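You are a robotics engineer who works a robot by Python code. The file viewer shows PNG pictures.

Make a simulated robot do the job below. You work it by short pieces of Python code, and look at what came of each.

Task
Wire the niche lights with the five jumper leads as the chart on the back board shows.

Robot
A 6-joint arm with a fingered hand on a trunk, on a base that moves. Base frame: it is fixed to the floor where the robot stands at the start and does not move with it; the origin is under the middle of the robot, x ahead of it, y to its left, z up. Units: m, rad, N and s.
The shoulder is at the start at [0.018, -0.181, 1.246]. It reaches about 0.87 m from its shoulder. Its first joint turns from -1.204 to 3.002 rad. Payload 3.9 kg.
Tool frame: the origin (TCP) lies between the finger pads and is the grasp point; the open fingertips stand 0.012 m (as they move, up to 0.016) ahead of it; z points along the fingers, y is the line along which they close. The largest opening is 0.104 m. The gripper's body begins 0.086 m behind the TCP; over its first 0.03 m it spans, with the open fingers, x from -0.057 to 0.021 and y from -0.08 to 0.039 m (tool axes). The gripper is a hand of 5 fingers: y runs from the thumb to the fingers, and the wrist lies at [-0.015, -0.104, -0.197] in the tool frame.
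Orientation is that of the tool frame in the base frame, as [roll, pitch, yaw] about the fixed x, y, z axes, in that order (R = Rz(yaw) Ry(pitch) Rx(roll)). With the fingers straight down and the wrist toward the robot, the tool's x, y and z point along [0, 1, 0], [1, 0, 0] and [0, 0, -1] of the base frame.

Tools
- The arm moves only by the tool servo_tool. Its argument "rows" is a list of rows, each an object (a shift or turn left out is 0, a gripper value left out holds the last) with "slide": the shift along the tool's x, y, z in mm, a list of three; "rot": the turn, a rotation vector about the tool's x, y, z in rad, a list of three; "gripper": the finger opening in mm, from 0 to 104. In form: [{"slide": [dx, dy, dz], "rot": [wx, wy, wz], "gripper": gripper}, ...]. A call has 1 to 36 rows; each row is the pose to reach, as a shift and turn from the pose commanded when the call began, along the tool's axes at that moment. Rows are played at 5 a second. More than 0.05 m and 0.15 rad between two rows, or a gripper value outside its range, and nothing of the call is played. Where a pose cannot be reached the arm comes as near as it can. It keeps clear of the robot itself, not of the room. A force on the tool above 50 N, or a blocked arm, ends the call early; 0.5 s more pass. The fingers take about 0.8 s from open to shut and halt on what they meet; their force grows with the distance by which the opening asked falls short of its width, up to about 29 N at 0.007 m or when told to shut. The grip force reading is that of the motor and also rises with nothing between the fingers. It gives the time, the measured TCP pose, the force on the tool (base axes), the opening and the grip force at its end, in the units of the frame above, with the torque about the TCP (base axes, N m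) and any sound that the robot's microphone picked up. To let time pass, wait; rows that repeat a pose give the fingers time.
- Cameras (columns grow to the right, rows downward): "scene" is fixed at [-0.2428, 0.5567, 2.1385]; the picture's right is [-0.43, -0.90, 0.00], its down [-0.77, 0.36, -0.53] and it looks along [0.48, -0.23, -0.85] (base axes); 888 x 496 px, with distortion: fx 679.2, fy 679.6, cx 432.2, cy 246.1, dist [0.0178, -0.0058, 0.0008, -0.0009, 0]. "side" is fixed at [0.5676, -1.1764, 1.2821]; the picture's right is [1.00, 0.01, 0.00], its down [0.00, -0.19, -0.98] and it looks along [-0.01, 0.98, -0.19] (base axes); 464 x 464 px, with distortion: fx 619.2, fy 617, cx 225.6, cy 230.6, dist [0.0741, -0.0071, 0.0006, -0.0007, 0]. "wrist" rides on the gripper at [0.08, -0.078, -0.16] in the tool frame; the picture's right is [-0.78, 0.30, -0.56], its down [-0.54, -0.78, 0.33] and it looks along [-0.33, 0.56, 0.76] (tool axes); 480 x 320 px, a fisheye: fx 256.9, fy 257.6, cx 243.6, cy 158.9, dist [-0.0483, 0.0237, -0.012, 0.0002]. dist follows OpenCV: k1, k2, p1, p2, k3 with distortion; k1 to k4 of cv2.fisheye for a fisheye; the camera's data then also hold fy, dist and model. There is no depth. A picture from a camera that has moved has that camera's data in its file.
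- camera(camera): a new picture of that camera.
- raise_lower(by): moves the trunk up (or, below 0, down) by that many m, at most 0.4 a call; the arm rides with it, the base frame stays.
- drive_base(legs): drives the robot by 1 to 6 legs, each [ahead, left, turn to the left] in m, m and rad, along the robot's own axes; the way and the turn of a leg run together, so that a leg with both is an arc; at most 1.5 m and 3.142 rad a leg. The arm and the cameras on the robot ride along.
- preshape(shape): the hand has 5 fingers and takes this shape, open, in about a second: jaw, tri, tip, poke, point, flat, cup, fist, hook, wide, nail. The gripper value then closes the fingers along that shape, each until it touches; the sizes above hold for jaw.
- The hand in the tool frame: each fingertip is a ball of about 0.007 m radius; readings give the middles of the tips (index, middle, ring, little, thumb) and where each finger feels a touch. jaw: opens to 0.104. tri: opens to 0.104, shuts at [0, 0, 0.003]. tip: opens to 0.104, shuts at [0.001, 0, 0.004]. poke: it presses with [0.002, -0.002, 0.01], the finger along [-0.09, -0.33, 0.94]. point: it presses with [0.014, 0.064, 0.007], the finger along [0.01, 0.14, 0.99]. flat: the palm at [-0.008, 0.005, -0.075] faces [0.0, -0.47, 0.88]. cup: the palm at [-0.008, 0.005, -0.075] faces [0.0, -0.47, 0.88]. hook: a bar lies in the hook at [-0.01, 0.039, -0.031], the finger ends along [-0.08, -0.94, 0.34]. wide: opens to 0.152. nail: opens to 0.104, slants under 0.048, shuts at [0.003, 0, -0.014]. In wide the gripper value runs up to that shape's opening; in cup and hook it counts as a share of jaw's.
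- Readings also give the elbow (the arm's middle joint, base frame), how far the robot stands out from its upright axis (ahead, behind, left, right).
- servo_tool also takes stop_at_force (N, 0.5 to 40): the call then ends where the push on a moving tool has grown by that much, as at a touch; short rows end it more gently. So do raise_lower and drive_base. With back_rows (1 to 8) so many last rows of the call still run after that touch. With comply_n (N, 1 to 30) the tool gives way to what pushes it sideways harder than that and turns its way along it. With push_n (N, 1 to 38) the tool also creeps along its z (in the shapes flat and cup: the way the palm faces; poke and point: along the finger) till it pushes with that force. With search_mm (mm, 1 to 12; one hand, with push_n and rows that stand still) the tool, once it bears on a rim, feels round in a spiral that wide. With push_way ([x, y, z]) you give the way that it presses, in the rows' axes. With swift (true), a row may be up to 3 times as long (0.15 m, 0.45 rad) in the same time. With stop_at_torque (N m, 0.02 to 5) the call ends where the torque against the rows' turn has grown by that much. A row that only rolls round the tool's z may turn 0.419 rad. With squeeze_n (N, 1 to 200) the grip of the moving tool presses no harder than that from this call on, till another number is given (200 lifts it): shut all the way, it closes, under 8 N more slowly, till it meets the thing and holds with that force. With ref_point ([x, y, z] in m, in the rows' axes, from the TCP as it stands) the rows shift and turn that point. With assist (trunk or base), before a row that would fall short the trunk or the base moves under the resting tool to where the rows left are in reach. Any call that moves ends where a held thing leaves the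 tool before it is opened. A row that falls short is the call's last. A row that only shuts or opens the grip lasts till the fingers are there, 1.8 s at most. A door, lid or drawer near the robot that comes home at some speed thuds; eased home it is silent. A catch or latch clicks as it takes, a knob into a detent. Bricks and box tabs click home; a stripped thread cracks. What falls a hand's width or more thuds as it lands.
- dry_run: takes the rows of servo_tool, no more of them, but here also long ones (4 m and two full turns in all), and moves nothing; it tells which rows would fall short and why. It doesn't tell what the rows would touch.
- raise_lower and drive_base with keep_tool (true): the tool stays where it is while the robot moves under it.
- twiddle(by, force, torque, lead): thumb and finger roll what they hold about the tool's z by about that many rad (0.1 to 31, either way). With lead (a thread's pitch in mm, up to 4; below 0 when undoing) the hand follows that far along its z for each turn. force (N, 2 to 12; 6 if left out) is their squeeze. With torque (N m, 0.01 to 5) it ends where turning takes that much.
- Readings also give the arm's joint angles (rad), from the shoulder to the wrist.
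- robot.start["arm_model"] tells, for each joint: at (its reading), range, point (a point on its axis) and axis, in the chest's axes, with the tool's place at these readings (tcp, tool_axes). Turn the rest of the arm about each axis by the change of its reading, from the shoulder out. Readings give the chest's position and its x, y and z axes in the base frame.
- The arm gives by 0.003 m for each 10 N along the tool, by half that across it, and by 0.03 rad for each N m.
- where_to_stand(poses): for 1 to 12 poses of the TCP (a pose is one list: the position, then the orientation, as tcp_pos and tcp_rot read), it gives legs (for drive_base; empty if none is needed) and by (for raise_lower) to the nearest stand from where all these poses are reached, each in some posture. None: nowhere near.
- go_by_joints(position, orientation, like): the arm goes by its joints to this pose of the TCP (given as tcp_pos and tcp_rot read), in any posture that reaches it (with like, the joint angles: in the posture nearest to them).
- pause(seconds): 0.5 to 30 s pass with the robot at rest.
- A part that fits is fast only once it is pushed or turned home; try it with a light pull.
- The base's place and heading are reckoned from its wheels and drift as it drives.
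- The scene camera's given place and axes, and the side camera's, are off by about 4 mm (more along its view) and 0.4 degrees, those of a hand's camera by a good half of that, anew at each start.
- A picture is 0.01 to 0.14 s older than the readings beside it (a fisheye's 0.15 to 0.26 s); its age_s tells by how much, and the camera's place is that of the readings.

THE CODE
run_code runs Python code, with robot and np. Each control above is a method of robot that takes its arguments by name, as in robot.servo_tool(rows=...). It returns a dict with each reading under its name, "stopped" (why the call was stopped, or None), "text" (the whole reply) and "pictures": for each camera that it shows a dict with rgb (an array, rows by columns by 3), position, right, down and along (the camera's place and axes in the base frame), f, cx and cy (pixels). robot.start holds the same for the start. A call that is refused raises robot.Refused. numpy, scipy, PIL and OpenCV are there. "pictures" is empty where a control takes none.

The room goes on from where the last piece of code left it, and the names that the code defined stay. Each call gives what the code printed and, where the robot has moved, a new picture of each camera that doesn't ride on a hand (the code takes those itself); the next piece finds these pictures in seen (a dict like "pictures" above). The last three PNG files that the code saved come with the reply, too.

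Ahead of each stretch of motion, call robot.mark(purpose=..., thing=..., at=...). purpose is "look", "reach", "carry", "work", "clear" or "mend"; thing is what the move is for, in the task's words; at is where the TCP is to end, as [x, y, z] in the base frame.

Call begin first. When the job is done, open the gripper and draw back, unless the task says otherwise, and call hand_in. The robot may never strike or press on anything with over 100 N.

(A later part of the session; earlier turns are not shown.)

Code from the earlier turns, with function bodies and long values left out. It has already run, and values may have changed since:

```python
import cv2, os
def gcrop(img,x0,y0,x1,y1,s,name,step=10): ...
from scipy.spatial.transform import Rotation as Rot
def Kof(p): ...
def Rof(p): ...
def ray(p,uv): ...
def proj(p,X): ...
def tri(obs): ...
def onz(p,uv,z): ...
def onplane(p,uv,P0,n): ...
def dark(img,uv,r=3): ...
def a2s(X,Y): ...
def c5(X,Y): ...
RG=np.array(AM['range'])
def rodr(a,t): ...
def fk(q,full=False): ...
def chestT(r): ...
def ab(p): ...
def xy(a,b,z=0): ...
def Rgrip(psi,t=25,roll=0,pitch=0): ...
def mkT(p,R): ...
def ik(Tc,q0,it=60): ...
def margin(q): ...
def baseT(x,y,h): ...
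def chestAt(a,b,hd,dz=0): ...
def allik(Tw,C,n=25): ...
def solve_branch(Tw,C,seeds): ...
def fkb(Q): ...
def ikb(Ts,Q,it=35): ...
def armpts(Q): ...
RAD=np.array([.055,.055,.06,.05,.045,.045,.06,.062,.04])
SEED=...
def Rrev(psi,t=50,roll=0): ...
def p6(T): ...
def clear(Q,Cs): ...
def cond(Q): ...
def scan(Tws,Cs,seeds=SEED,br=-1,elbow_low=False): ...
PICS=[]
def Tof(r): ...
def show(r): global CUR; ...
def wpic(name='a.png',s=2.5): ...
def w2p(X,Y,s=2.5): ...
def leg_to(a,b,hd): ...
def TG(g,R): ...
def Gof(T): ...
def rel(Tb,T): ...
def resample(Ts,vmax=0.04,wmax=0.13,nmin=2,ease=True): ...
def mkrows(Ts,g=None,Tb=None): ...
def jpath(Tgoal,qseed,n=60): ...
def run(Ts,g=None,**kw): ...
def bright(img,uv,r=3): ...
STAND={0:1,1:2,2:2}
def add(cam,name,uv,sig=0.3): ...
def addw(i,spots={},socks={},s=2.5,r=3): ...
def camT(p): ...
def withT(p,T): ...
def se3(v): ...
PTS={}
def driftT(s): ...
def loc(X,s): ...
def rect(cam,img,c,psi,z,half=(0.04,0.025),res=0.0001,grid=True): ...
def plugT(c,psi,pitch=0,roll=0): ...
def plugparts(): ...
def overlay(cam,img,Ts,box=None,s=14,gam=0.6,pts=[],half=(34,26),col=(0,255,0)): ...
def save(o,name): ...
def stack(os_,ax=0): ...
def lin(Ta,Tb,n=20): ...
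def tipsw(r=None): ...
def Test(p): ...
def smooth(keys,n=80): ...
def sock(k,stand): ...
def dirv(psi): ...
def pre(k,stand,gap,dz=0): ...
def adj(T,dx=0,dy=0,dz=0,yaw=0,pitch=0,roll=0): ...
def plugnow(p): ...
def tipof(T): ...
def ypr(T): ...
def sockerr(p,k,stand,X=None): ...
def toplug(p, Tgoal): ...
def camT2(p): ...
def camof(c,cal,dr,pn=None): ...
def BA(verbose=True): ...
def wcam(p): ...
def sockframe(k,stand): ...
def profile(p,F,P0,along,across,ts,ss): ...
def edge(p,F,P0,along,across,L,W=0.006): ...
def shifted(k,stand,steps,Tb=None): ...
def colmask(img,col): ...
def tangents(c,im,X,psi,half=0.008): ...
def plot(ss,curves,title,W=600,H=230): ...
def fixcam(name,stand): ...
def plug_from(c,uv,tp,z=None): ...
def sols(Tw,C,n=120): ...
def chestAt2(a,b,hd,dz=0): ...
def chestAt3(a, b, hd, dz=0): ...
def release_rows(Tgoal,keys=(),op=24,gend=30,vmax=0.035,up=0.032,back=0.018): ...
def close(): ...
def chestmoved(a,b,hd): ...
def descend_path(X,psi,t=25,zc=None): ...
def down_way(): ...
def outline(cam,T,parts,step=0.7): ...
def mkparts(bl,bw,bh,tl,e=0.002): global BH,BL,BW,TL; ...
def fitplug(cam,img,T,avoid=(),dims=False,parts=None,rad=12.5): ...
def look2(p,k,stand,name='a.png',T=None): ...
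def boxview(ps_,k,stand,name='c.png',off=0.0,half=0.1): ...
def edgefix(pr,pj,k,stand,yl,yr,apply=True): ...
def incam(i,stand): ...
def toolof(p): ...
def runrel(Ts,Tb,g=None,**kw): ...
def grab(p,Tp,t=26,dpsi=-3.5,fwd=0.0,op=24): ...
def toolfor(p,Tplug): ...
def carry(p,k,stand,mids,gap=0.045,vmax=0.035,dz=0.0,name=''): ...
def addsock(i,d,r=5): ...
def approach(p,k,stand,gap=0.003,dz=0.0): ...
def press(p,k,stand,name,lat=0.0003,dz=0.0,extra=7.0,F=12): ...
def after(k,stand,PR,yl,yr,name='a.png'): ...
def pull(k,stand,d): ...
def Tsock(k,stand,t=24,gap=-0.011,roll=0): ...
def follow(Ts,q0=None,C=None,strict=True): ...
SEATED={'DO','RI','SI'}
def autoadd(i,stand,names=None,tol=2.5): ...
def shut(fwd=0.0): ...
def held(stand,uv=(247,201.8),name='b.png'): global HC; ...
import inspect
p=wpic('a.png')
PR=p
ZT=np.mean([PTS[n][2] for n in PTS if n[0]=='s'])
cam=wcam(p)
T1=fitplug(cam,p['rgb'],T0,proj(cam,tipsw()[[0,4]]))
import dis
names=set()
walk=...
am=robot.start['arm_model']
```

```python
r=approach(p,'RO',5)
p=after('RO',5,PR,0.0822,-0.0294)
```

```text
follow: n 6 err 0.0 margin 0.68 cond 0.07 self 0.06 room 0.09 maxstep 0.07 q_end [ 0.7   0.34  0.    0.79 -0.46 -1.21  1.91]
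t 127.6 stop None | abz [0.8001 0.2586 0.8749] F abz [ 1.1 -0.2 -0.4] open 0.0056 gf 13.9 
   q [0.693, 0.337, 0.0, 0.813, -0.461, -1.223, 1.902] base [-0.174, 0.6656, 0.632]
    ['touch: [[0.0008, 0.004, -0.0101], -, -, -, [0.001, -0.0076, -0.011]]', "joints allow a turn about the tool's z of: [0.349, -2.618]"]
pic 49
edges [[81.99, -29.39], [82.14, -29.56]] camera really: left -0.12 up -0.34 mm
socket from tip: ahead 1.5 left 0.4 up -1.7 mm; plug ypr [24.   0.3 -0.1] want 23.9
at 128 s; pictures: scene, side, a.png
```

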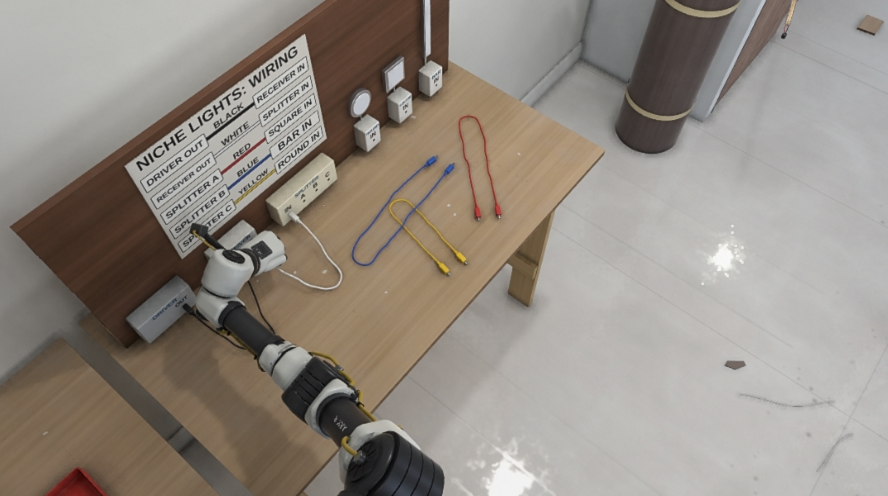

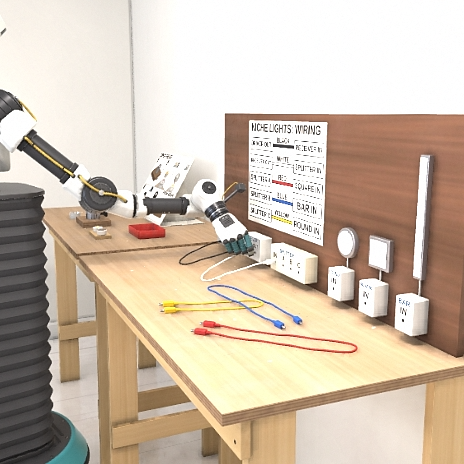

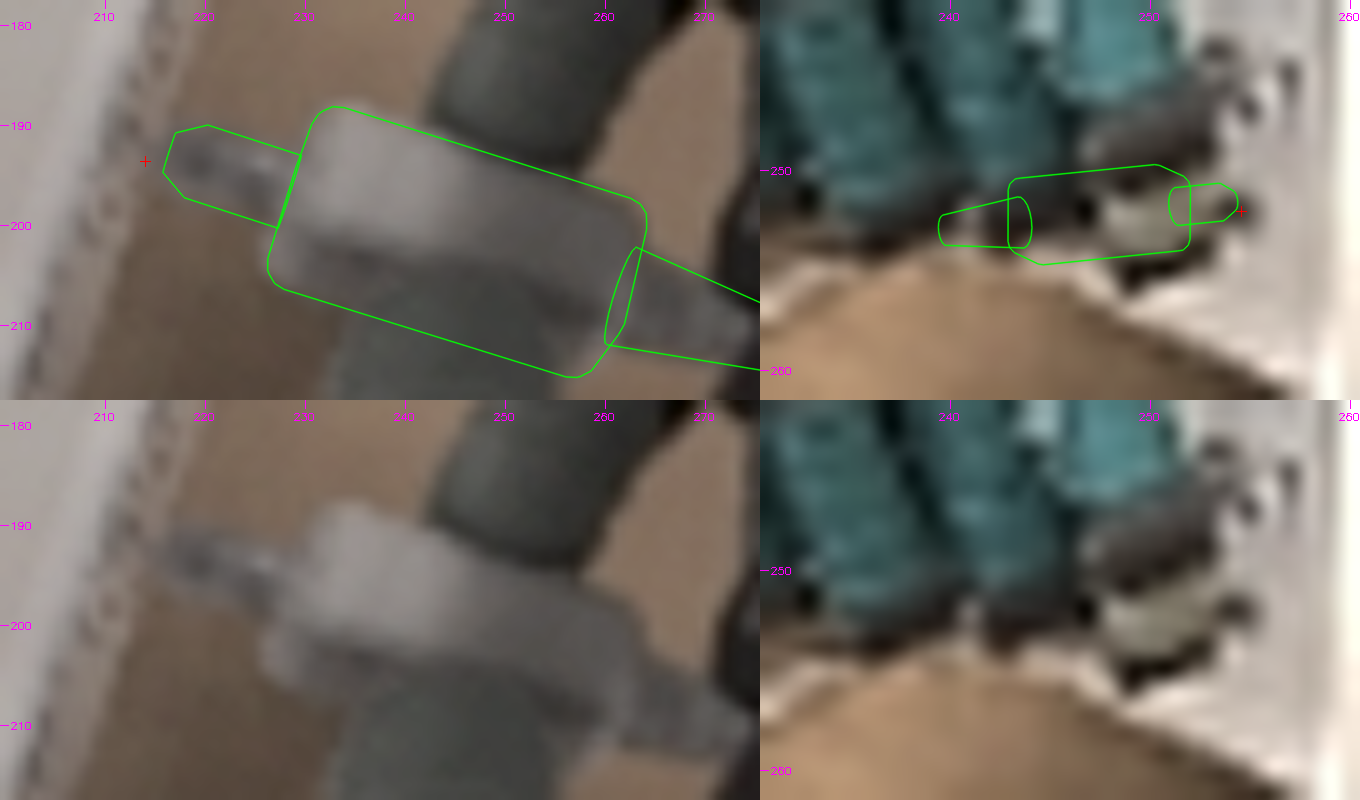

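```python
r=press(p,'RO',5,"white lead's second plug",dz=0.0003)
p2=wpic(None);STAND[len(PICS)-1]=5;sockerr(p2,'RO',5);look2(p2,'RO',5)
```

```text
t 130.2 stop stopped in row 10: the force on the tool changed by as much as was asked; the commanded pose now lies on the row's line, as far along as the tool got | abz [0.8075 0.261  0.8724] F abz [-5.1  0.1  1.4] open 0.0046 gf 20.1 
   q [0.754, 0.328, 0.0, 0.703, -0.483, -1.183, 1.918] base [-0.1738, 0.6657, 0.634]
    ['touch: [[0.0003, 0.0048, -0.0097], -, -, -, [-0.0002, -0.0076, -0.0116]]', "joints allow a turn about the tool's z of: [0.349, -2.443]", "stopped in row 10: the force on the tool changed by as much as was asked; the commanded pose now lies on the row's line, as far along as the tool got"]
pic 50
socket from tip: ahead -6.8 left -1.2 up 1.1 mm; plug ypr [23.9 -0.2 -0. ] want 23.9
at 130 s; pictures: scene, side, a.png
```

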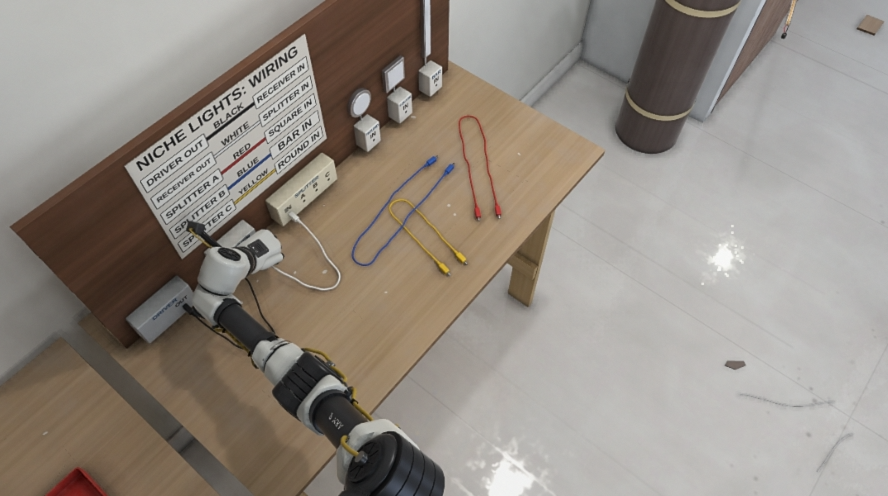

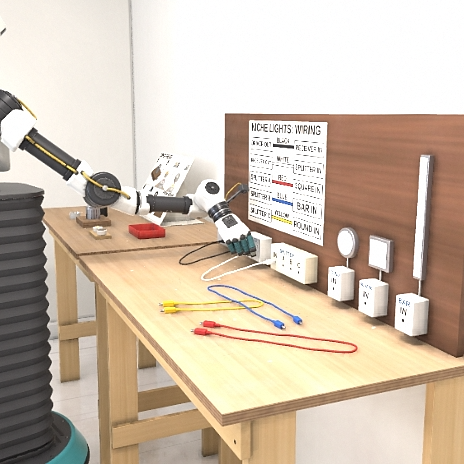

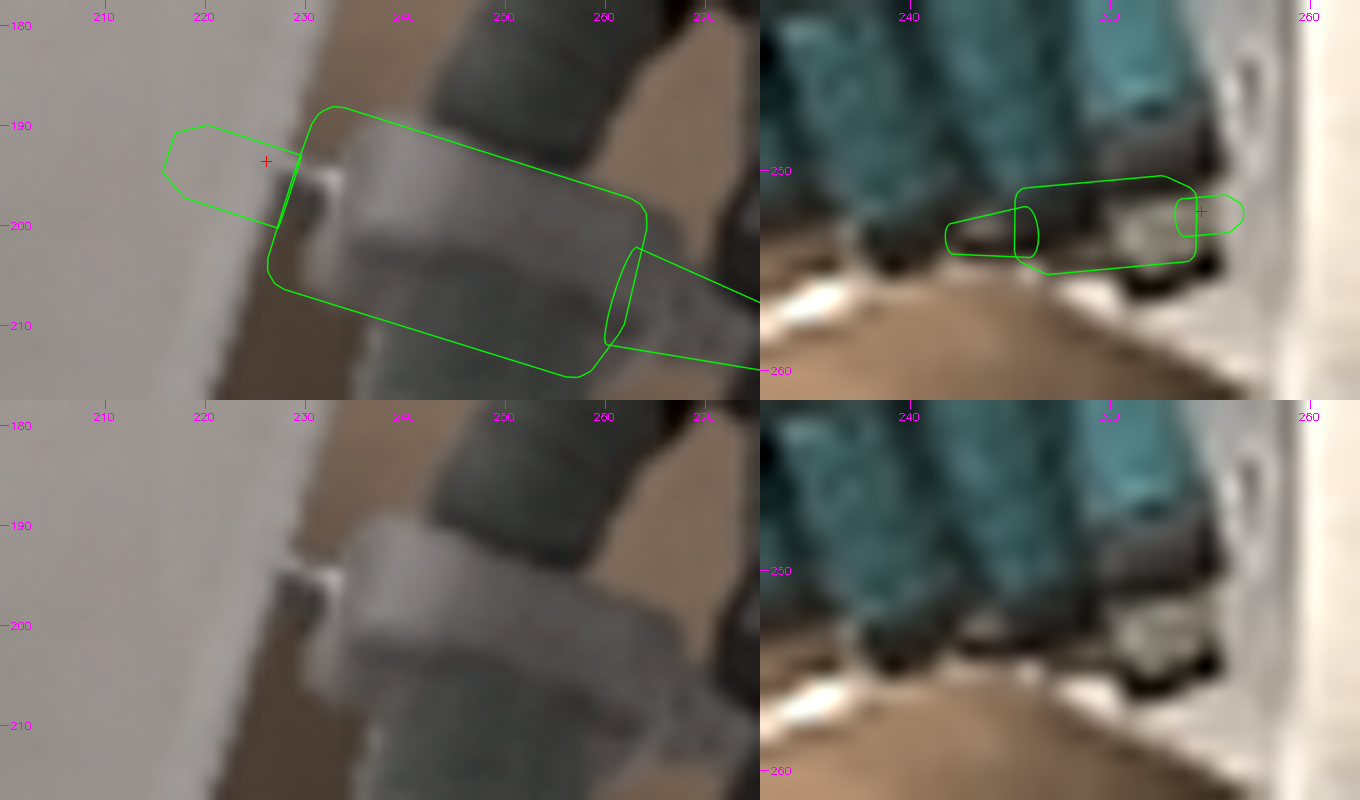

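```python
print(r['text'][:1500])
edgefix(PR,p2,'RO',5,0.0822,-0.0294)
cam=wcam(p2);Tq=fitplug(cam,p2['rgb'],adj(plugnow(p2),-3,0,0,0),proj(cam,tipsw()[[0,4]]))
X_,psi_=sock('RO',5);e_=X_-tipof(Tq);print('socket from tip',e_@dirv(psi_)*1e3,e_@dirv(psi_+90)*1e3,e_[2]*1e3,ypr(Tq))
look2(p2,'RO',5,'a.png',Tq)
save(cv2.resize(p2['rgb'],None,fx=2.5,fy=2.5,interpolation=cv2.INTER_CUBIC),'b.png')
for n,q_ in enumerate(PICS):
    if n>=30: print(n,STAND.get(n),ab(toolof(q_)[:3,3]))
```

```text
time_s: 130.2
tcp_pos: [0.6215, 0.5778, 0.8724]
tcp_rot: [3.136, -0.412, 0.36]
wrist_force: [-4.7, -2.1, 1.4]
wrist_torque: [0.03, -0.04, 0.03]
opening: 0.0046
gripper_force: 20.1
shape: nail
fingertips: [[0.0028, 0.0086, -0.012], [-0.0074, -0.0028, -0.0589], [-0.0245, -0.0046, -0.0649], [-0.0369, -0.0044, -0.0714], [0.0016, -0.0123, -0.0159]]
touch: [[0.0003, 0.0048, -0.0097], -, -, -, [-0.0002, -0.0076, -0.0116]]
joint angles: [0.754, 0.328, 0.0, 0.703, -0.483, -1.183, 1.918]
elbow: [0.1924, 0.5821, 1.0642]
joints allow a turn about the tool's z of: [0.349, -2.443]
trunk travel left (down, up): [-0.381, 0.076]
robot x, y, heading: [-0.1738, 0.6657, 0.634]
stands out: [0.603, 0.321, 0.284, 0.593]
chest position: [-0.191, 0.6507, 1.2782]
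chest axes: [[0.8072, 0.59, -0.0174], [-0.59, 0.8074, 0.003], [0.0158, 0.0079, 0.9998]]
stopped in row 10: the force on the tool changed by as much as was asked; the commanded pose now lies on the row's line, as far along as the tool got
edges [[81.99, -29.39], [82.92, -28.34]] camera really: left -0.92 up 0.15 mm
fit [ 0.49 -0.28  0.07] -0.1529
socket from tip -4.252646983038991 -0.060930302157210674 0.9264730594226167 [24.  -0.2 -0. ]
30 3 [0.6795 0.3415 0.8335]
31 3 [0.6504 0.3497 0.8733]
32 4 [0.7517 0.3106 0.8727]
33 4 [0.8003 0.3113 0.871 ]
34 4 [0.8055 0.3112 0.8734]
35 4 [0.8132 0.311  0.8726]
36 4 [0.8114 0.3142 0.8719]
37 4 [0.6083 0.419  0.8618]
38 4 [0.6156 0.4216 0.8356]
39 4 [0.6121 0.4233 0.8339]
40 4 [0.609  0.4215 0.8335]
41 4 [0.7553 0.1418 0.8705]
42 4 [0.7963 0.1388 0.8726]
43 4 [0.8108 0.1395 0.8738]
44 5 [0.7361 0.1939 0.9076]
45 5 [0.6195 0.3728 0.8605]
46 5 [0.6176 0.3694 0.8339]
47 5 [0.6167 0.3709 0.8343]
48 5 [0.7564 0.2643 0.8713]
49 5 [0.7994 0.259  0.8742]
50 5 [0.8076 0.2597 0.8717]
at 130 s; pictures: a.png, b.png
```

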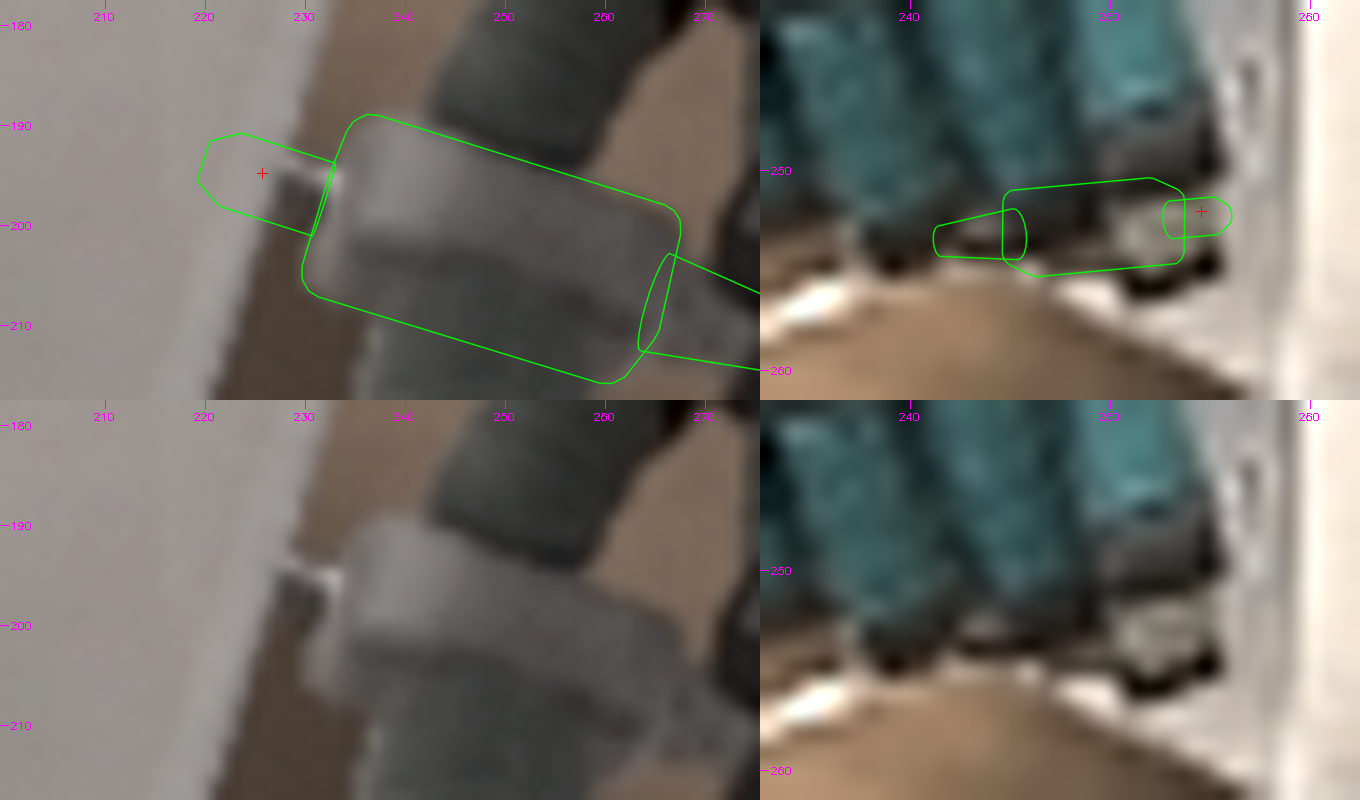

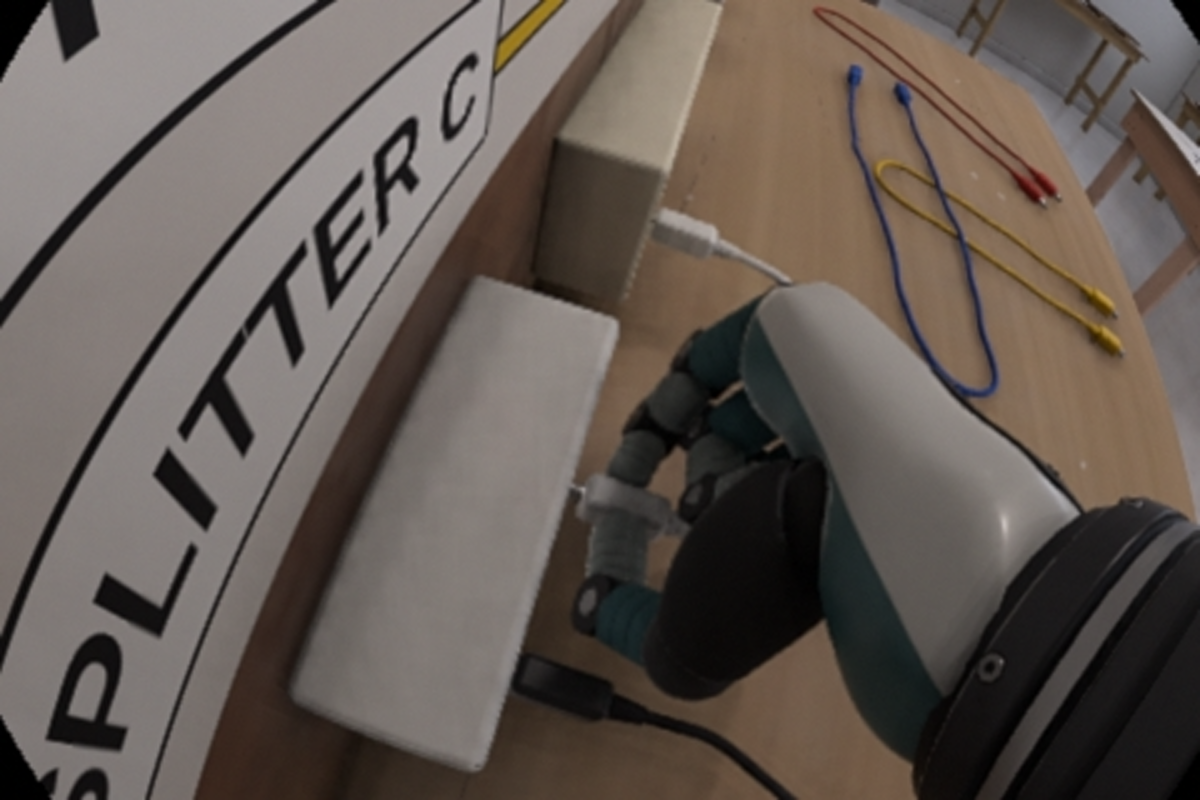

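```python
pth=shifted('RO',5,[(x,0,0.7) for x in (1.2,2.6,4.0,5.4,6.8,8.2,9.6)])
r=run(pth,stop_at_force=11)
p3=wpic(None);STAND[len(PICS)-1]=5;sockerr(p3,'RO',5);look2(p3,'RO',5)
```

```text
t 132.0 stop None | abz [0.8125 0.2598 0.872 ] F abz [-10.9   0.2  -0.3] open 0.0054 gf 20.6 
   q [0.801, 0.323, 0.0, 0.621, -0.504, -1.152, 1.93] base [-0.1741, 0.6656, 0.632]
    ['touch: [[0.0015, 0.0051, -0.0116], -, -, -, [-0.0001, -0.0077, -0.0135]]', "joints allow a turn about the tool's z of: [0.175, -2.443]", 'heard: snap']
   end err mm [-4.6 -1.1 -1.1] deg [-0.11 -0.29 -0.  ]
pic 51
socket from tip: ahead -11.9 left -1.1 up 0.9 mm; plug ypr [23.8 -0.5 -0.1] want 23.9
at 132 s; pictures: scene, side, a.png
```

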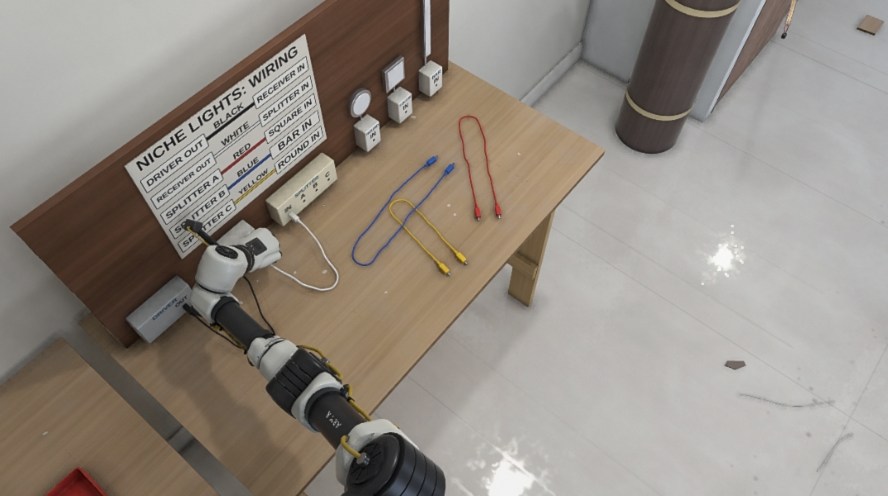

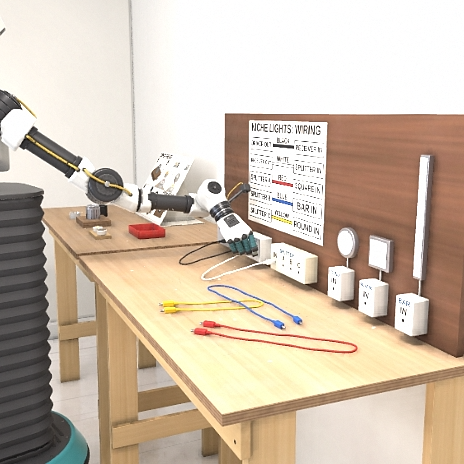

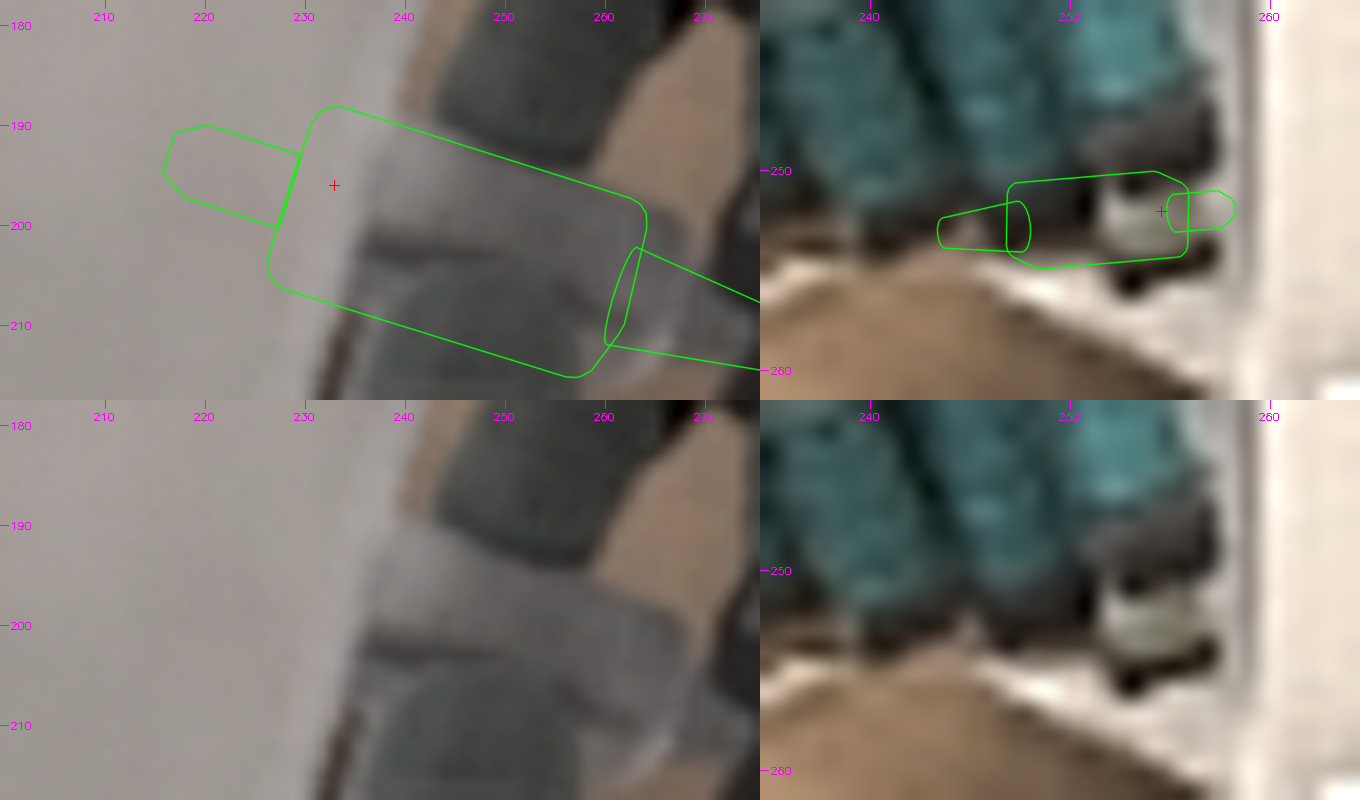

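```python
r=pull('RO',5,9.3)
p4=wpic(None);STAND[len(PICS)-1]=5;sockerr(p4,'RO',5);look2(p4,'RO',5)
```

```text
t 132.9 stop None | abz [0.8127 0.2601 0.8722] F abz [ 3.2  0.  -0.6] open 0.0049 gf 19.6 
   q [0.761, 0.326, 0.0, 0.702, -0.485, -1.183, 1.913] base [-0.1738, 0.6656, 0.634]
    ['touch: [[0.0025, 0.0047, -0.0109], -, -, -, [0.0013, -0.0085, -0.014]]', "joints allow a turn about the tool's z of: [0.349, -2.443]"]
   end err mm [9.5 0.2 0.2] deg [ 0.35  0.29 -0.16]
pic 52
socket from tip: ahead -10.8 left -1.8 up 0.3 mm; plug ypr [24.1 -0.3  0.1] want 23.9
at 133 s; pictures: scene, side, a.png
```

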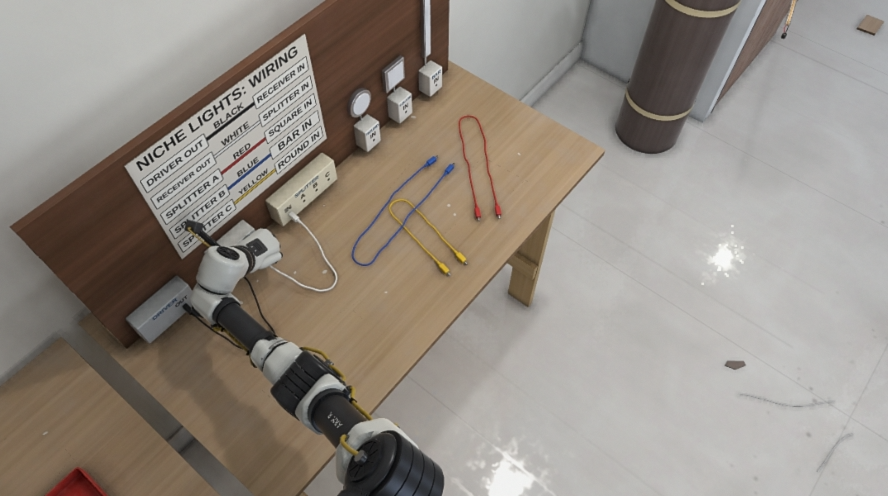

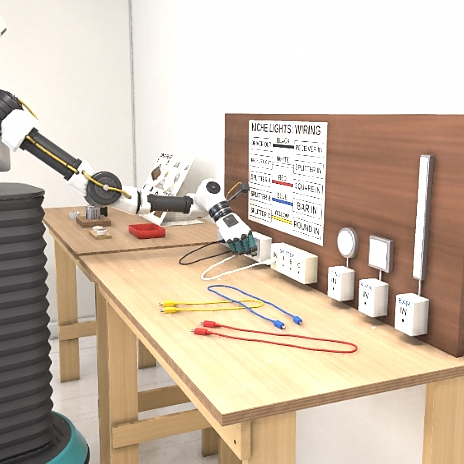

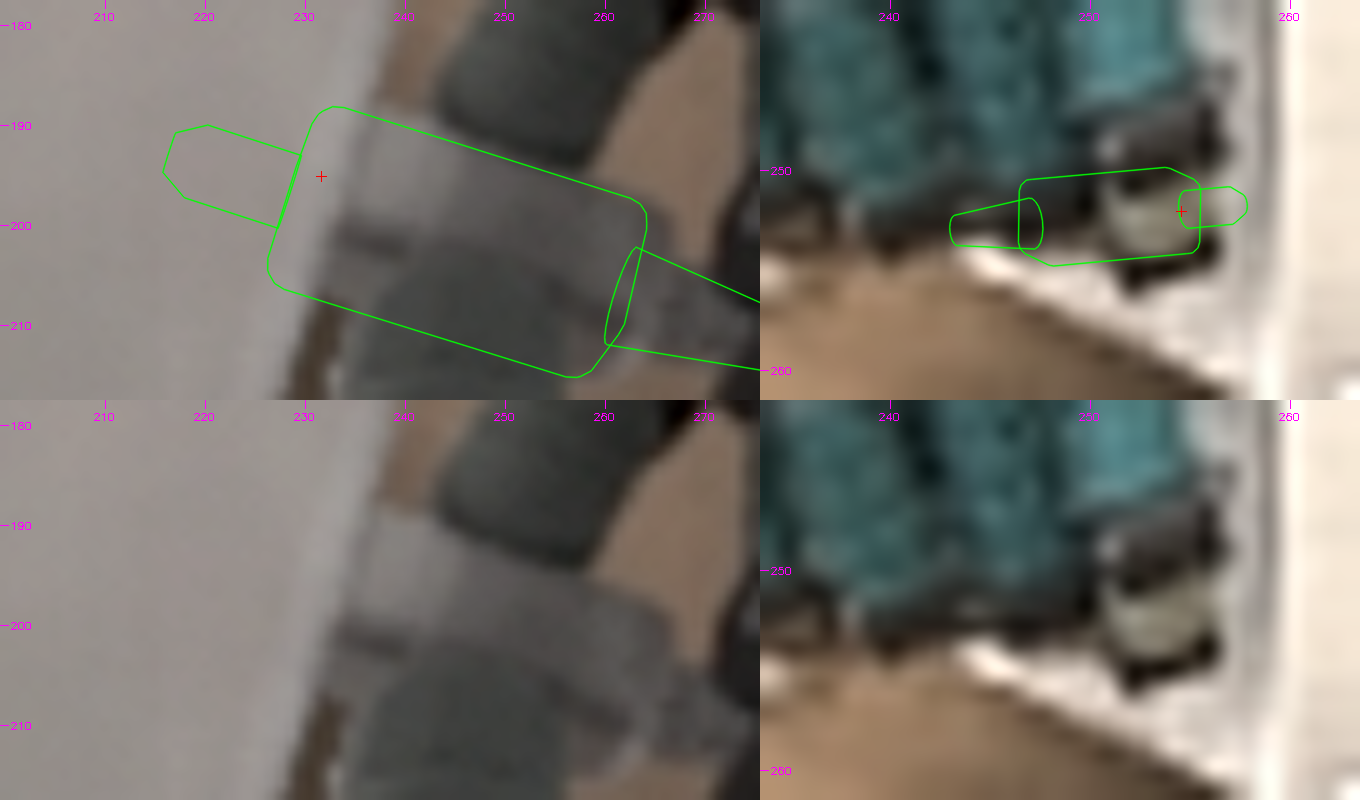

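```python
SEATED.add('RO')
sc=robot.camera(camera='scene')['pictures']['scene']['rgb'];sd=robot.camera(camera='side')['pictures']['side']['rgb']
cs=fixcam('scene',5);cd=fixcam('side',5)
Pb=[]
for uv,tp in (((431,160.5),(436.5,156.5)),((449,168),(453.5,163))):
    X_,ps_=plug_from(cs,uv,tp);Tq=fitplug(cs,sc,plugT(X_,ps_));Pb.append(Tq);print(ab(Tq[:3,3]),ypr(Tq))
save(stack([overlay(cs,sc,Pb,(415,148,465,182),16,gam=1),overlay(cd,sd,Pb,(265,308,315,334),16,gam=1)]),'a.png')
import itertools
def grips(Tp,t=24,dpsi=-3):
    R=Rgrip(ypr(Tp)[0]+dpsi,t);X=Tp[:3,3]
    return [TG([X[0],X[1],ZT+z],R) for z in (0.009,0.045)]
G=[(a,b,hd,dz) for a in (0.03,0.075,0.12) for b in np.arange(-0.3,0.71,0.05) for hd in range(-30,61,10) for dz in (0.03,-0.04,-0.11)]
Cs=np.array([chestAt3(*g) for g in G]);print(len(G),SEED.shape)
Tws=np.array([grips(Pb[1])[0],grips(Pb[0])[0],Tsock('BAR',5),Tsock('BAR',5,gap=0.05),Tsock('B',5),Tsock('B',5,gap=0.05)])
import time;t_=time.time()
S_,Q_=scan(Tws[:2],Cs,SEED[:4],-1)
print(time.time()-t_)
for j in (0,1):
    for i in np.argsort(-S_[:,j])[:10]: print(j,np.round(G[i],2),S_[i].round(2),Q_[i,j].round(2))
```

```text
fit [-0.72 -0.43  0.9 ] -0.3277
[ 0.6827 -0.2023  0.844 ] [-71.8  -0.    0. ]
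fit [-1.98 -0.93  1.1 ] -0.3397
[ 0.6329 -0.2101  0.844 ] [-60.1  -0.    0. ]
1890 (5, 7)
6.017058849334717
0 [ 0.12  0.1  60.    0.03] [0.43 0.08] [-0.67  1.15  0.    1.29  1.49 -1.57 -2.38]
0 [ 0.12  0.15 60.    0.03] [ 0.4 -9. ] [-0.74  1.16  0.    1.19  1.53 -1.5  -2.5 ]
0 [ 0.12  0.2  60.    0.03] [ 0.35 -9.  ] [-0.74  1.13  0.    1.04  1.51 -1.48 -2.65]
0 [ 0.12  0.05 60.    0.03] [0.33 0.08] [-0.55  1.09  0.    1.35  1.42 -1.68 -2.27]
0 [ 0.12 -0.05 60.   -0.04] [0.3  0.05] [-0.52  1.3   0.    1.64  1.66 -1.7  -1.99]
0 [ 0.12  0.1  50.   -0.04] [ 0.28 -0.04] [-0.56  1.32  0.    1.5   1.55 -1.71 -2.28]
0 [ 0.08  0.15 60.    0.03] [ 0.28 -9.  ] [-0.34  1.02  0.    0.83  1.22 -1.7  -2.72]
0 [ 0.12  0.2  50.    0.03] [ 0.26 -9.  ] [-0.3   1.    0.    0.98  1.08 -1.75 -2.71]
0 [ 0.08  0.1  60.    0.03] [ 0.25 -9.  ] [-0.33  1.02  0.    0.98  1.23 -1.75 -2.57]
0 [ 0.08 -0.   60.   -0.04] [ 0.25 -0.04] [-0.47  1.28  0.    1.41  1.6  -1.76 -2.2 ]
1 [ 0.12  0.25 50.   -0.11] [-9.    0.08] [-0.41  1.36  0.    0.86  1.57 -1.83 -2.74]
1 [ 0.12  0.2  60.   -0.04] [-9.    0.08] [-0.56  1.24  0.    0.78  1.65 -1.69 -2.7 ]
1 [ 0.08  0.15 60.   -0.11] [-9.    0.08] [-0.67  1.46  0.    0.86  1.91 -1.73 -2.64]
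1 [ 0.12  0.1  60.    0.03] [0.43 0.08] [-0.08  0.97  0.    0.69  1.16 -1.82 -2.58]
1 [ 0.12  0.2  50.   -0.11] [-9.    0.08] [-0.67  1.52  0.    1.06  1.87 -1.69 -2.58]
1 [ 0.12  0.15 60.   -0.04] [-9.    0.08] [-0.68  1.32  0.    1.    1.8  -1.62 -2.53]
1 [ 0.12  0.05 60.    0.03] [0.33 0.08] [-0.08  0.95  0.    0.85  1.19 -1.87 -2.43]
1 [ 0.12  0.1  60.   -0.04] [-9.    0.08] [-0.66  1.35  0.    1.13  1.83 -1.62 -2.39]
1 [ 0.08  0.05 60.   -0.11] [-9.    0.08] [-0.57  1.51  0.    1.12  1.95 -1.74 -2.35]
1 [ 0.12  0.1  50.   -0.11] [-9.    0.08] [-0.39  1.43  0.    1.31  1.74 -1.85 -2.26]
at 133 s; pictures: a.png
```

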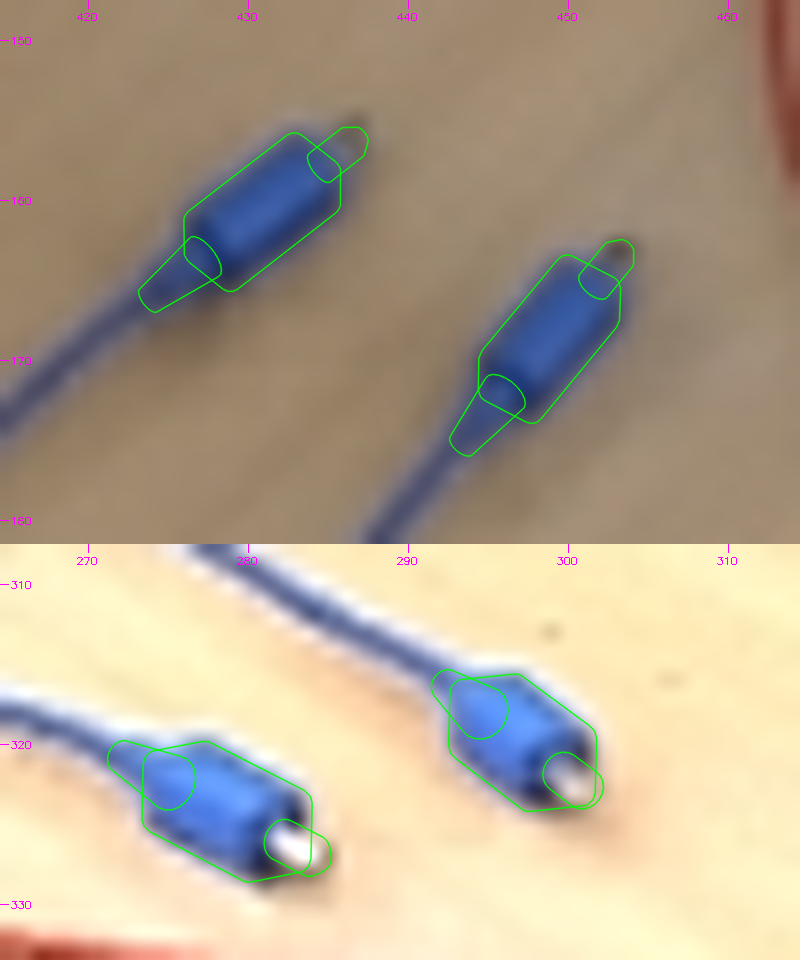

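```python
print(RG.T,SEED.round(2))
Pr=[];Py=[]
for L__,uv,tp in ((Pr,(477,212),(478.5,219)),(Pr,(498,210),(499.5,217)),(Py,(443.5,268),(449,274)),(Py,(460.5,257),(466.5,263))):
    X_,ps_=plug_from(cs,uv,tp);Tq=fitplug(cs,sc,plugT(X_,ps_));L__.append(Tq);print(ab(Tq[:3,3]),ypr(Tq))
save(stack([overlay(cs,sc,Pr,(465,198,512,226),16,gam=1),overlay(cs,sc,Py,(428,248,475,280),16,gam=1)]),'a.png')
names=['b2','b1','r1','r2','y1','y2','BAR','SQUARE','ROUND','A','B','C']
print([k for k in PTS if k[0]!='s'])
```

```text
[[-1.1519 -0.4014  0.      0.0349 -2.8623 -2.0071 -3.002 ]
 [ 2.9671  2.5656  0.      2.5133  2.8623  2.0071  3.002 ]] [[ 0.4  0.7  0.   1.3 -0.1 -1.4  2. ]
 [ 0.2  1.2  0.   1.8  1.5 -1.4  0. ]
 [ 0.   1.   0.   2.  -0.8 -1.4  2.7]
 [-0.6  1.8  0.   1.6  1.3 -1.4 -1.5]
 [-0.6  1.8  0.   1.8  0.8 -1.4  2. ]]
fit [ 0.35 -0.19 -0.07] -0.2564
[ 0.5023 -0.1489  0.844 ] [161.4  -0.    0. ]
fit [-0.85  1.1  -2.64] -0.2905
[ 0.4671 -0.1858  0.844 ] [155.3  -0.    0. ]
fit [-0.25  1.34 -0.77] -0.3458
[0.4705 0.0175 0.844 ] [-170.   -0.    0.]
fit [-0.7   1.75 -2.54] -0.3498
[ 0.4586 -0.0291  0.844 ] [-171.8   -0.     0. ]
['A', 'B', 'BAR', 'C', 'DO', 'RI', 'RO', 'ROUND', 'SI', 'SQUARE']
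at 133 s; pictures: a.png
```

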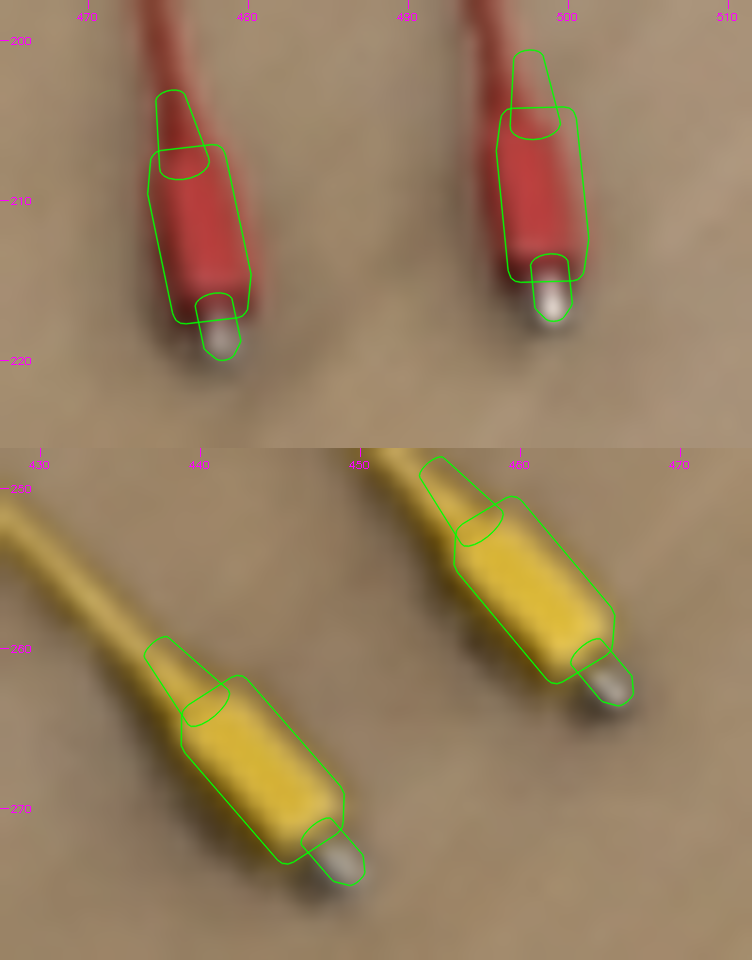

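```python
G=[(a,b,hd,dz) for a in (0.06,0.115) for b in np.arange(-0.35,0.46,0.05) for hd in range(0,91,10) for dz in (0.03,-0.04)]
Cs=np.array([chestAt3(*g) for g in G])
Tws=np.array([grips(T_)[0] for T_ in (Pb[1],Pb[0],Pr[0],Pr[1],Py[0],Py[1])]+[Tsock(k,5) for k in names[6:]])
SEED2=np.vstack([SEED,[[-0.6,1.15,0,1.3,1.5,-1.55,-2.4],[0,0.8,0,1.2,0.8,-0.8,-0.3]]])
t_=time.time();S_,Q_=scan(Tws,Cs,SEED2,-1);print(time.time()-t_)
print(names)
def top(js,n=8):
    m=S_[:,js].min(1);print([names[j] for j in js])
    for i in np.argsort(-m)[:n]: print('  ',np.round(G[i],2),S_[i].round(2))
top([0,6]);top([0,6,10]);top([0,1,6,10]);top([2,7,9]);top([4,8,11]);top([2,4,7,8,9,11])
```

```text
23.116357803344727
['b2', 'b1', 'r1', 'r2', 'y1', 'y2', 'BAR', 'SQUARE', 'ROUND', 'A', 'B', 'C']
['b2', 'BAR']
   [ 0.12  0.15 60.    0.03] [ 0.4  -9.   -9.   -9.   -9.   -9.    0.29 -9.   -0.13  0.31  0.33  0.26]
   [ 0.06  0.05 70.    0.03] [ 0.36 -9.   -9.   -9.   -9.   -9.    0.2  -0.08 -0.    0.38  0.35  0.3 ]
   [ 0.12  0.15 50.    0.03] [ 0.17 -9.   -9.   -9.   -0.18 -9.    0.3   0.3   0.36  0.4   0.4   0.41]
   [ 0.06  0.05 60.    0.03] [ 0.14 -9.   -9.   -9.   -0.23 -9.    0.33  0.27  0.37  0.25  0.47  0.48]
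   [ 0.06  0.15 60.   -0.04] [ 0.22 -9.   -9.   -9.   -9.   -9.    0.13 -9.   -9.    0.25  0.28  0.34]
   [ 0.12  0.2  50.   -0.04] [ 0.16  0.08 -9.   -9.   -9.   -9.    0.12 -9.   -9.    0.19  0.21  0.26]
   [ 0.12  0.15 70.    0.03] [ 0.11 -9.   -9.   -9.   -9.   -9.    0.16 -9.   -9.    0.07 -0.05 -0.09]
   [ 0.06  0.05 80.    0.03] [ 0.24 -9.   -9.   -9.   -9.   -9.    0.09 -9.   -9.    0.19  0.09 -0.02]
['b2', 'BAR', 'B']
   [ 0.12  0.15 60.    0.03] [ 0.4  -9.   -9.   -9.   -9.   -9.    0.29 -9.   -0.13  0.31  0.33  0.26]
   [ 0.06  0.05 70.    0.03] [ 0.36 -9.   -9.   -9.   -9.   -9.    0.2  -0.08 -0.    0.38  0.35  0.3 ]
   [ 0.12  0.15 50.    0.03] [ 0.17 -9.   -9.   -9.   -0.18 -9.    0.3   0.3   0.36  0.4   0.4   0.41]
   [ 0.06  0.05 60.    0.03] [ 0.14 -9.   -9.   -9.   -0.23 -9.    0.33  0.27  0.37  0.25  0.47  0.48]
   [ 0.06  0.15 60.   -0.04] [ 0.22 -9.   -9.   -9.   -9.   -9.    0.13 -9.   -9.    0.25  0.28  0.34]
   [ 0.12  0.2  50.   -0.04] [ 0.16  0.08 -9.   -9.   -9.   -9.    0.12 -9.   -9.    0.19  0.21  0.26]
   [ 0.06  0.05 80.    0.03] [ 0.24 -9.   -9.   -9.   -9.   -9.    0.09 -9.   -9.    0.19  0.09 -0.02]
   [ 0.12  0.1  50.    0.03] [ 0.09 -9.   -9.   -9.    0.12 -9.    0.4   0.29  0.42  0.39  0.4   0.39]
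['b2', 'b1', 'BAR', 'B']
   [ 0.12  0.2  50.   -0.04] [ 0.16  0.08 -9.   -9.   -9.   -9.    0.12 -9.   -9.    0.19  0.21  0.26]
   [ 0.12  0.1  60.    0.03] [ 0.41  0.08 -9.   -9.   -9.   -9.    0.07 -9.    0.    0.31  0.3   0.32]
   [ 0.12  0.05 50.    0.03] [-0.    0.   -9.   -9.    0.32  0.07  0.3   0.33  0.45  0.34  0.37  0.4 ]
   [ 0.12 -0.   50.    0.03] [-0.08  0.06 -9.   -9.    0.46  0.3   0.27  0.39  0.4   0.14  0.34  0.35]
   [ 0.12  0.15 40.   -0.04] [-0.11 -0.02 -9.   -9.   -9.   -9.    0.29  0.39  0.42  0.3   0.3   0.29]
   [ 0.12  0.1  40.   -0.04] [-0.21 -0.14 -9.   -9.   -9.   -9.    0.27  0.52  0.35  0.22  0.27  0.3 ]
   [ 0.12  0.05 40.   -0.04] [-0.3  -0.2  -9.   -9.    0.29 -9.    0.33  0.45  0.31  0.28  0.22  0.25]
   [ 0.12 -0.   40.   -0.04] [-0.36 -0.23 -9.   -9.    0.3   0.25  0.45  0.37  0.29  0.35  0.3   0.22]
['r1', 'SQUARE', 'A']
   [ 0.12  0.2  10.   -0.04] [-9.   -9.    0.52  0.25  0.4   0.56 -9.    0.37  0.42  0.22  0.27  0.27]
   [ 0.12  0.15 30.    0.03] [ 0.02 -9.   -0.01 -0.03  0.63  0.51 -9.    0.62  0.55  0.26  0.17  0.19]
   [ 0.12  0.2  30.    0.03] [-9.   -9.   -0.04 -0.17  0.57  0.41 -9.    0.45  0.66  0.18  0.21  0.3 ]
   [ 0.12  0.35 50.   -0.04] [-9.   -9.   -0.09 -9.   -9.   -9.   -9.    0.   -9.    0.21 -9.   -9.  ]
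   [ 0.12  0.25 20.   -0.04] [-0.08 -9.   -0.11 -9.    0.41  0.19 -9.    0.44  0.67  0.15  0.18  0.26]
   [ 0.12  0.25 40.    0.03] [-9.   -9.   -0.21 -9.   -0.06 -9.   -9.    0.34  0.66  0.47  0.53  0.56]
   [ 0.12  0.45 20.    0.03] [-9.   -9.   -9.   -9.    0.41  0.15 -9.   -9.   -9.    0.45  0.35  0.11]
   [ 0.12  0.45 20.   -0.04] [-9.   -9.   -9.   -9.    0.34  0.33 -9.   -9.   -9.    0.59  0.68  0.67]
['y1', 'ROUND', 'C']
   [ 0.06  0.15 30.   -0.04] [-9.   -9.   -9.   -9.    0.5   0.21 -9.    0.46  0.65  0.    0.38  0.52]
   [ 0.06  0.05 40.   -0.04] [-0.2  -9.   -9.   -9.    0.45  0.1   0.46  0.58  0.47 -9.    0.29  0.5 ]
   [ 0.12  0.25 30.    0.03] [-9.   -9.    0.05 -0.19  0.48  0.34 -9.   -9.    0.65  0.23  0.33  0.44]
   [ 0.12  0.3  30.    0.03] [-9.   -9.    0.23  0.07  0.42  0.32 -9.   -9.    0.51  0.36  0.46  0.54]
   [ 0.06  0.2  40.    0.03] [-9.   -9.   -0.21 -0.11  0.42  0.21 -9.   -9.    0.41  0.21  0.38  0.46]
   [ 0.06  0.15 40.    0.03] [-9.   -9.   -0.24 -9.    0.53  0.35 -9.    0.12  0.49 -9.    0.16  0.37]
   [ 0.06  0.05 50.    0.03] [ 0.06 -9.   -9.   -9.    0.44  0.2   0.29  0.55  0.6  -9.   -9.    0.36]
   [ 0.12 -0.05 50.    0.03] [-0.14  0.05  0.03 -9.    0.49  0.43  0.3   0.45  0.38 -9.   -9.    0.35]
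['r1', 'y1', 'SQUARE', 'ROUND', 'A', 'C']
   [ 0.12  0.2  10.   -0.04] [-9.   -9.    0.52  0.25  0.4   0.56 -9.    0.37  0.42  0.22  0.27  0.27]
   [ 0.12  0.15 30.    0.03] [ 0.02 -9.   -0.01 -0.03  0.63  0.51 -9.    0.62  0.55  0.26  0.17  0.19]
   [ 0.12  0.2  30.    0.03] [-9.   -9.   -0.04 -0.17  0.57  0.41 -9.    0.45  0.66  0.18  0.21  0.3 ]
   [ 0.12  0.25 20.   -0.04] [-0.08 -9.   -0.11 -9.    0.41  0.19 -9.    0.44  0.67  0.15  0.18  0.26]
   [ 0.12  0.25 40.    0.03] [-9.   -9.   -0.21 -9.   -0.06 -9.   -9.    0.34  0.66  0.47  0.53  0.56]
   [ 0.12  0.45 20.    0.03] [-9.   -9.   -9.   -9.    0.41  0.15 -9.   -9.   -9.    0.45  0.35  0.11]
   [ 0.12  0.45 20.   -0.04] [-9.   -9.   -9.   -9.    0.34  0.33 -9.   -9.   -9.    0.59  0.68  0.67]
   [ 0.12  0.45 30.    0.03] [-9.   -9.   -9.   -9.    0.39  0.19 -9.   -9.   -9.    0.68  0.61  0.51]
at 133 s; pictures: none, as the robot has not moved
```

```python
print(RAD)
qn=np.array(CUR['joint angles']);Cn=chestT(CUR)
Pw=armpts(qn[None])[0]@Cn[:3,:3].T+Cn[:3,3]
def circ(cam,img,P,R,box,s):
    x0,y0,x1,y1=box
    im=cv2.resize(img[y0:y1,x0:x1],None,fx=s,fy=s,interpolation=cv2.INTER_CUBIC).copy()
    for X__,r__ in zip(P,R):
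        u=proj(cam,X__);d=(X__-cam['position'])@np.array(cam['along']);rr=cam['f']*r__/d
        cv2.circle(im,(int((u[0]+.5-x0)*s),int((u[1]+.5-y0)*s)),int(rr*s),(0,255,0),1)
    return im
save(circ(cs,sc,Pw,RAD,(160,190,400,460),4),'a.png')
save(circ(cd,sd,Pw,RAD,(0,90,290,290),4),'b.png')
save(stack([gcrop(sd,315,145,440,345,4,None),gcrop(sc,335,0,460,200,4,None)],1),'c.png')
```

```text
[0.055 0.055 0.06  0.05  0.045 0.045 0.06  0.062 0.04 ]
at 133 s; pictures: a.png, b.png, c.png
```

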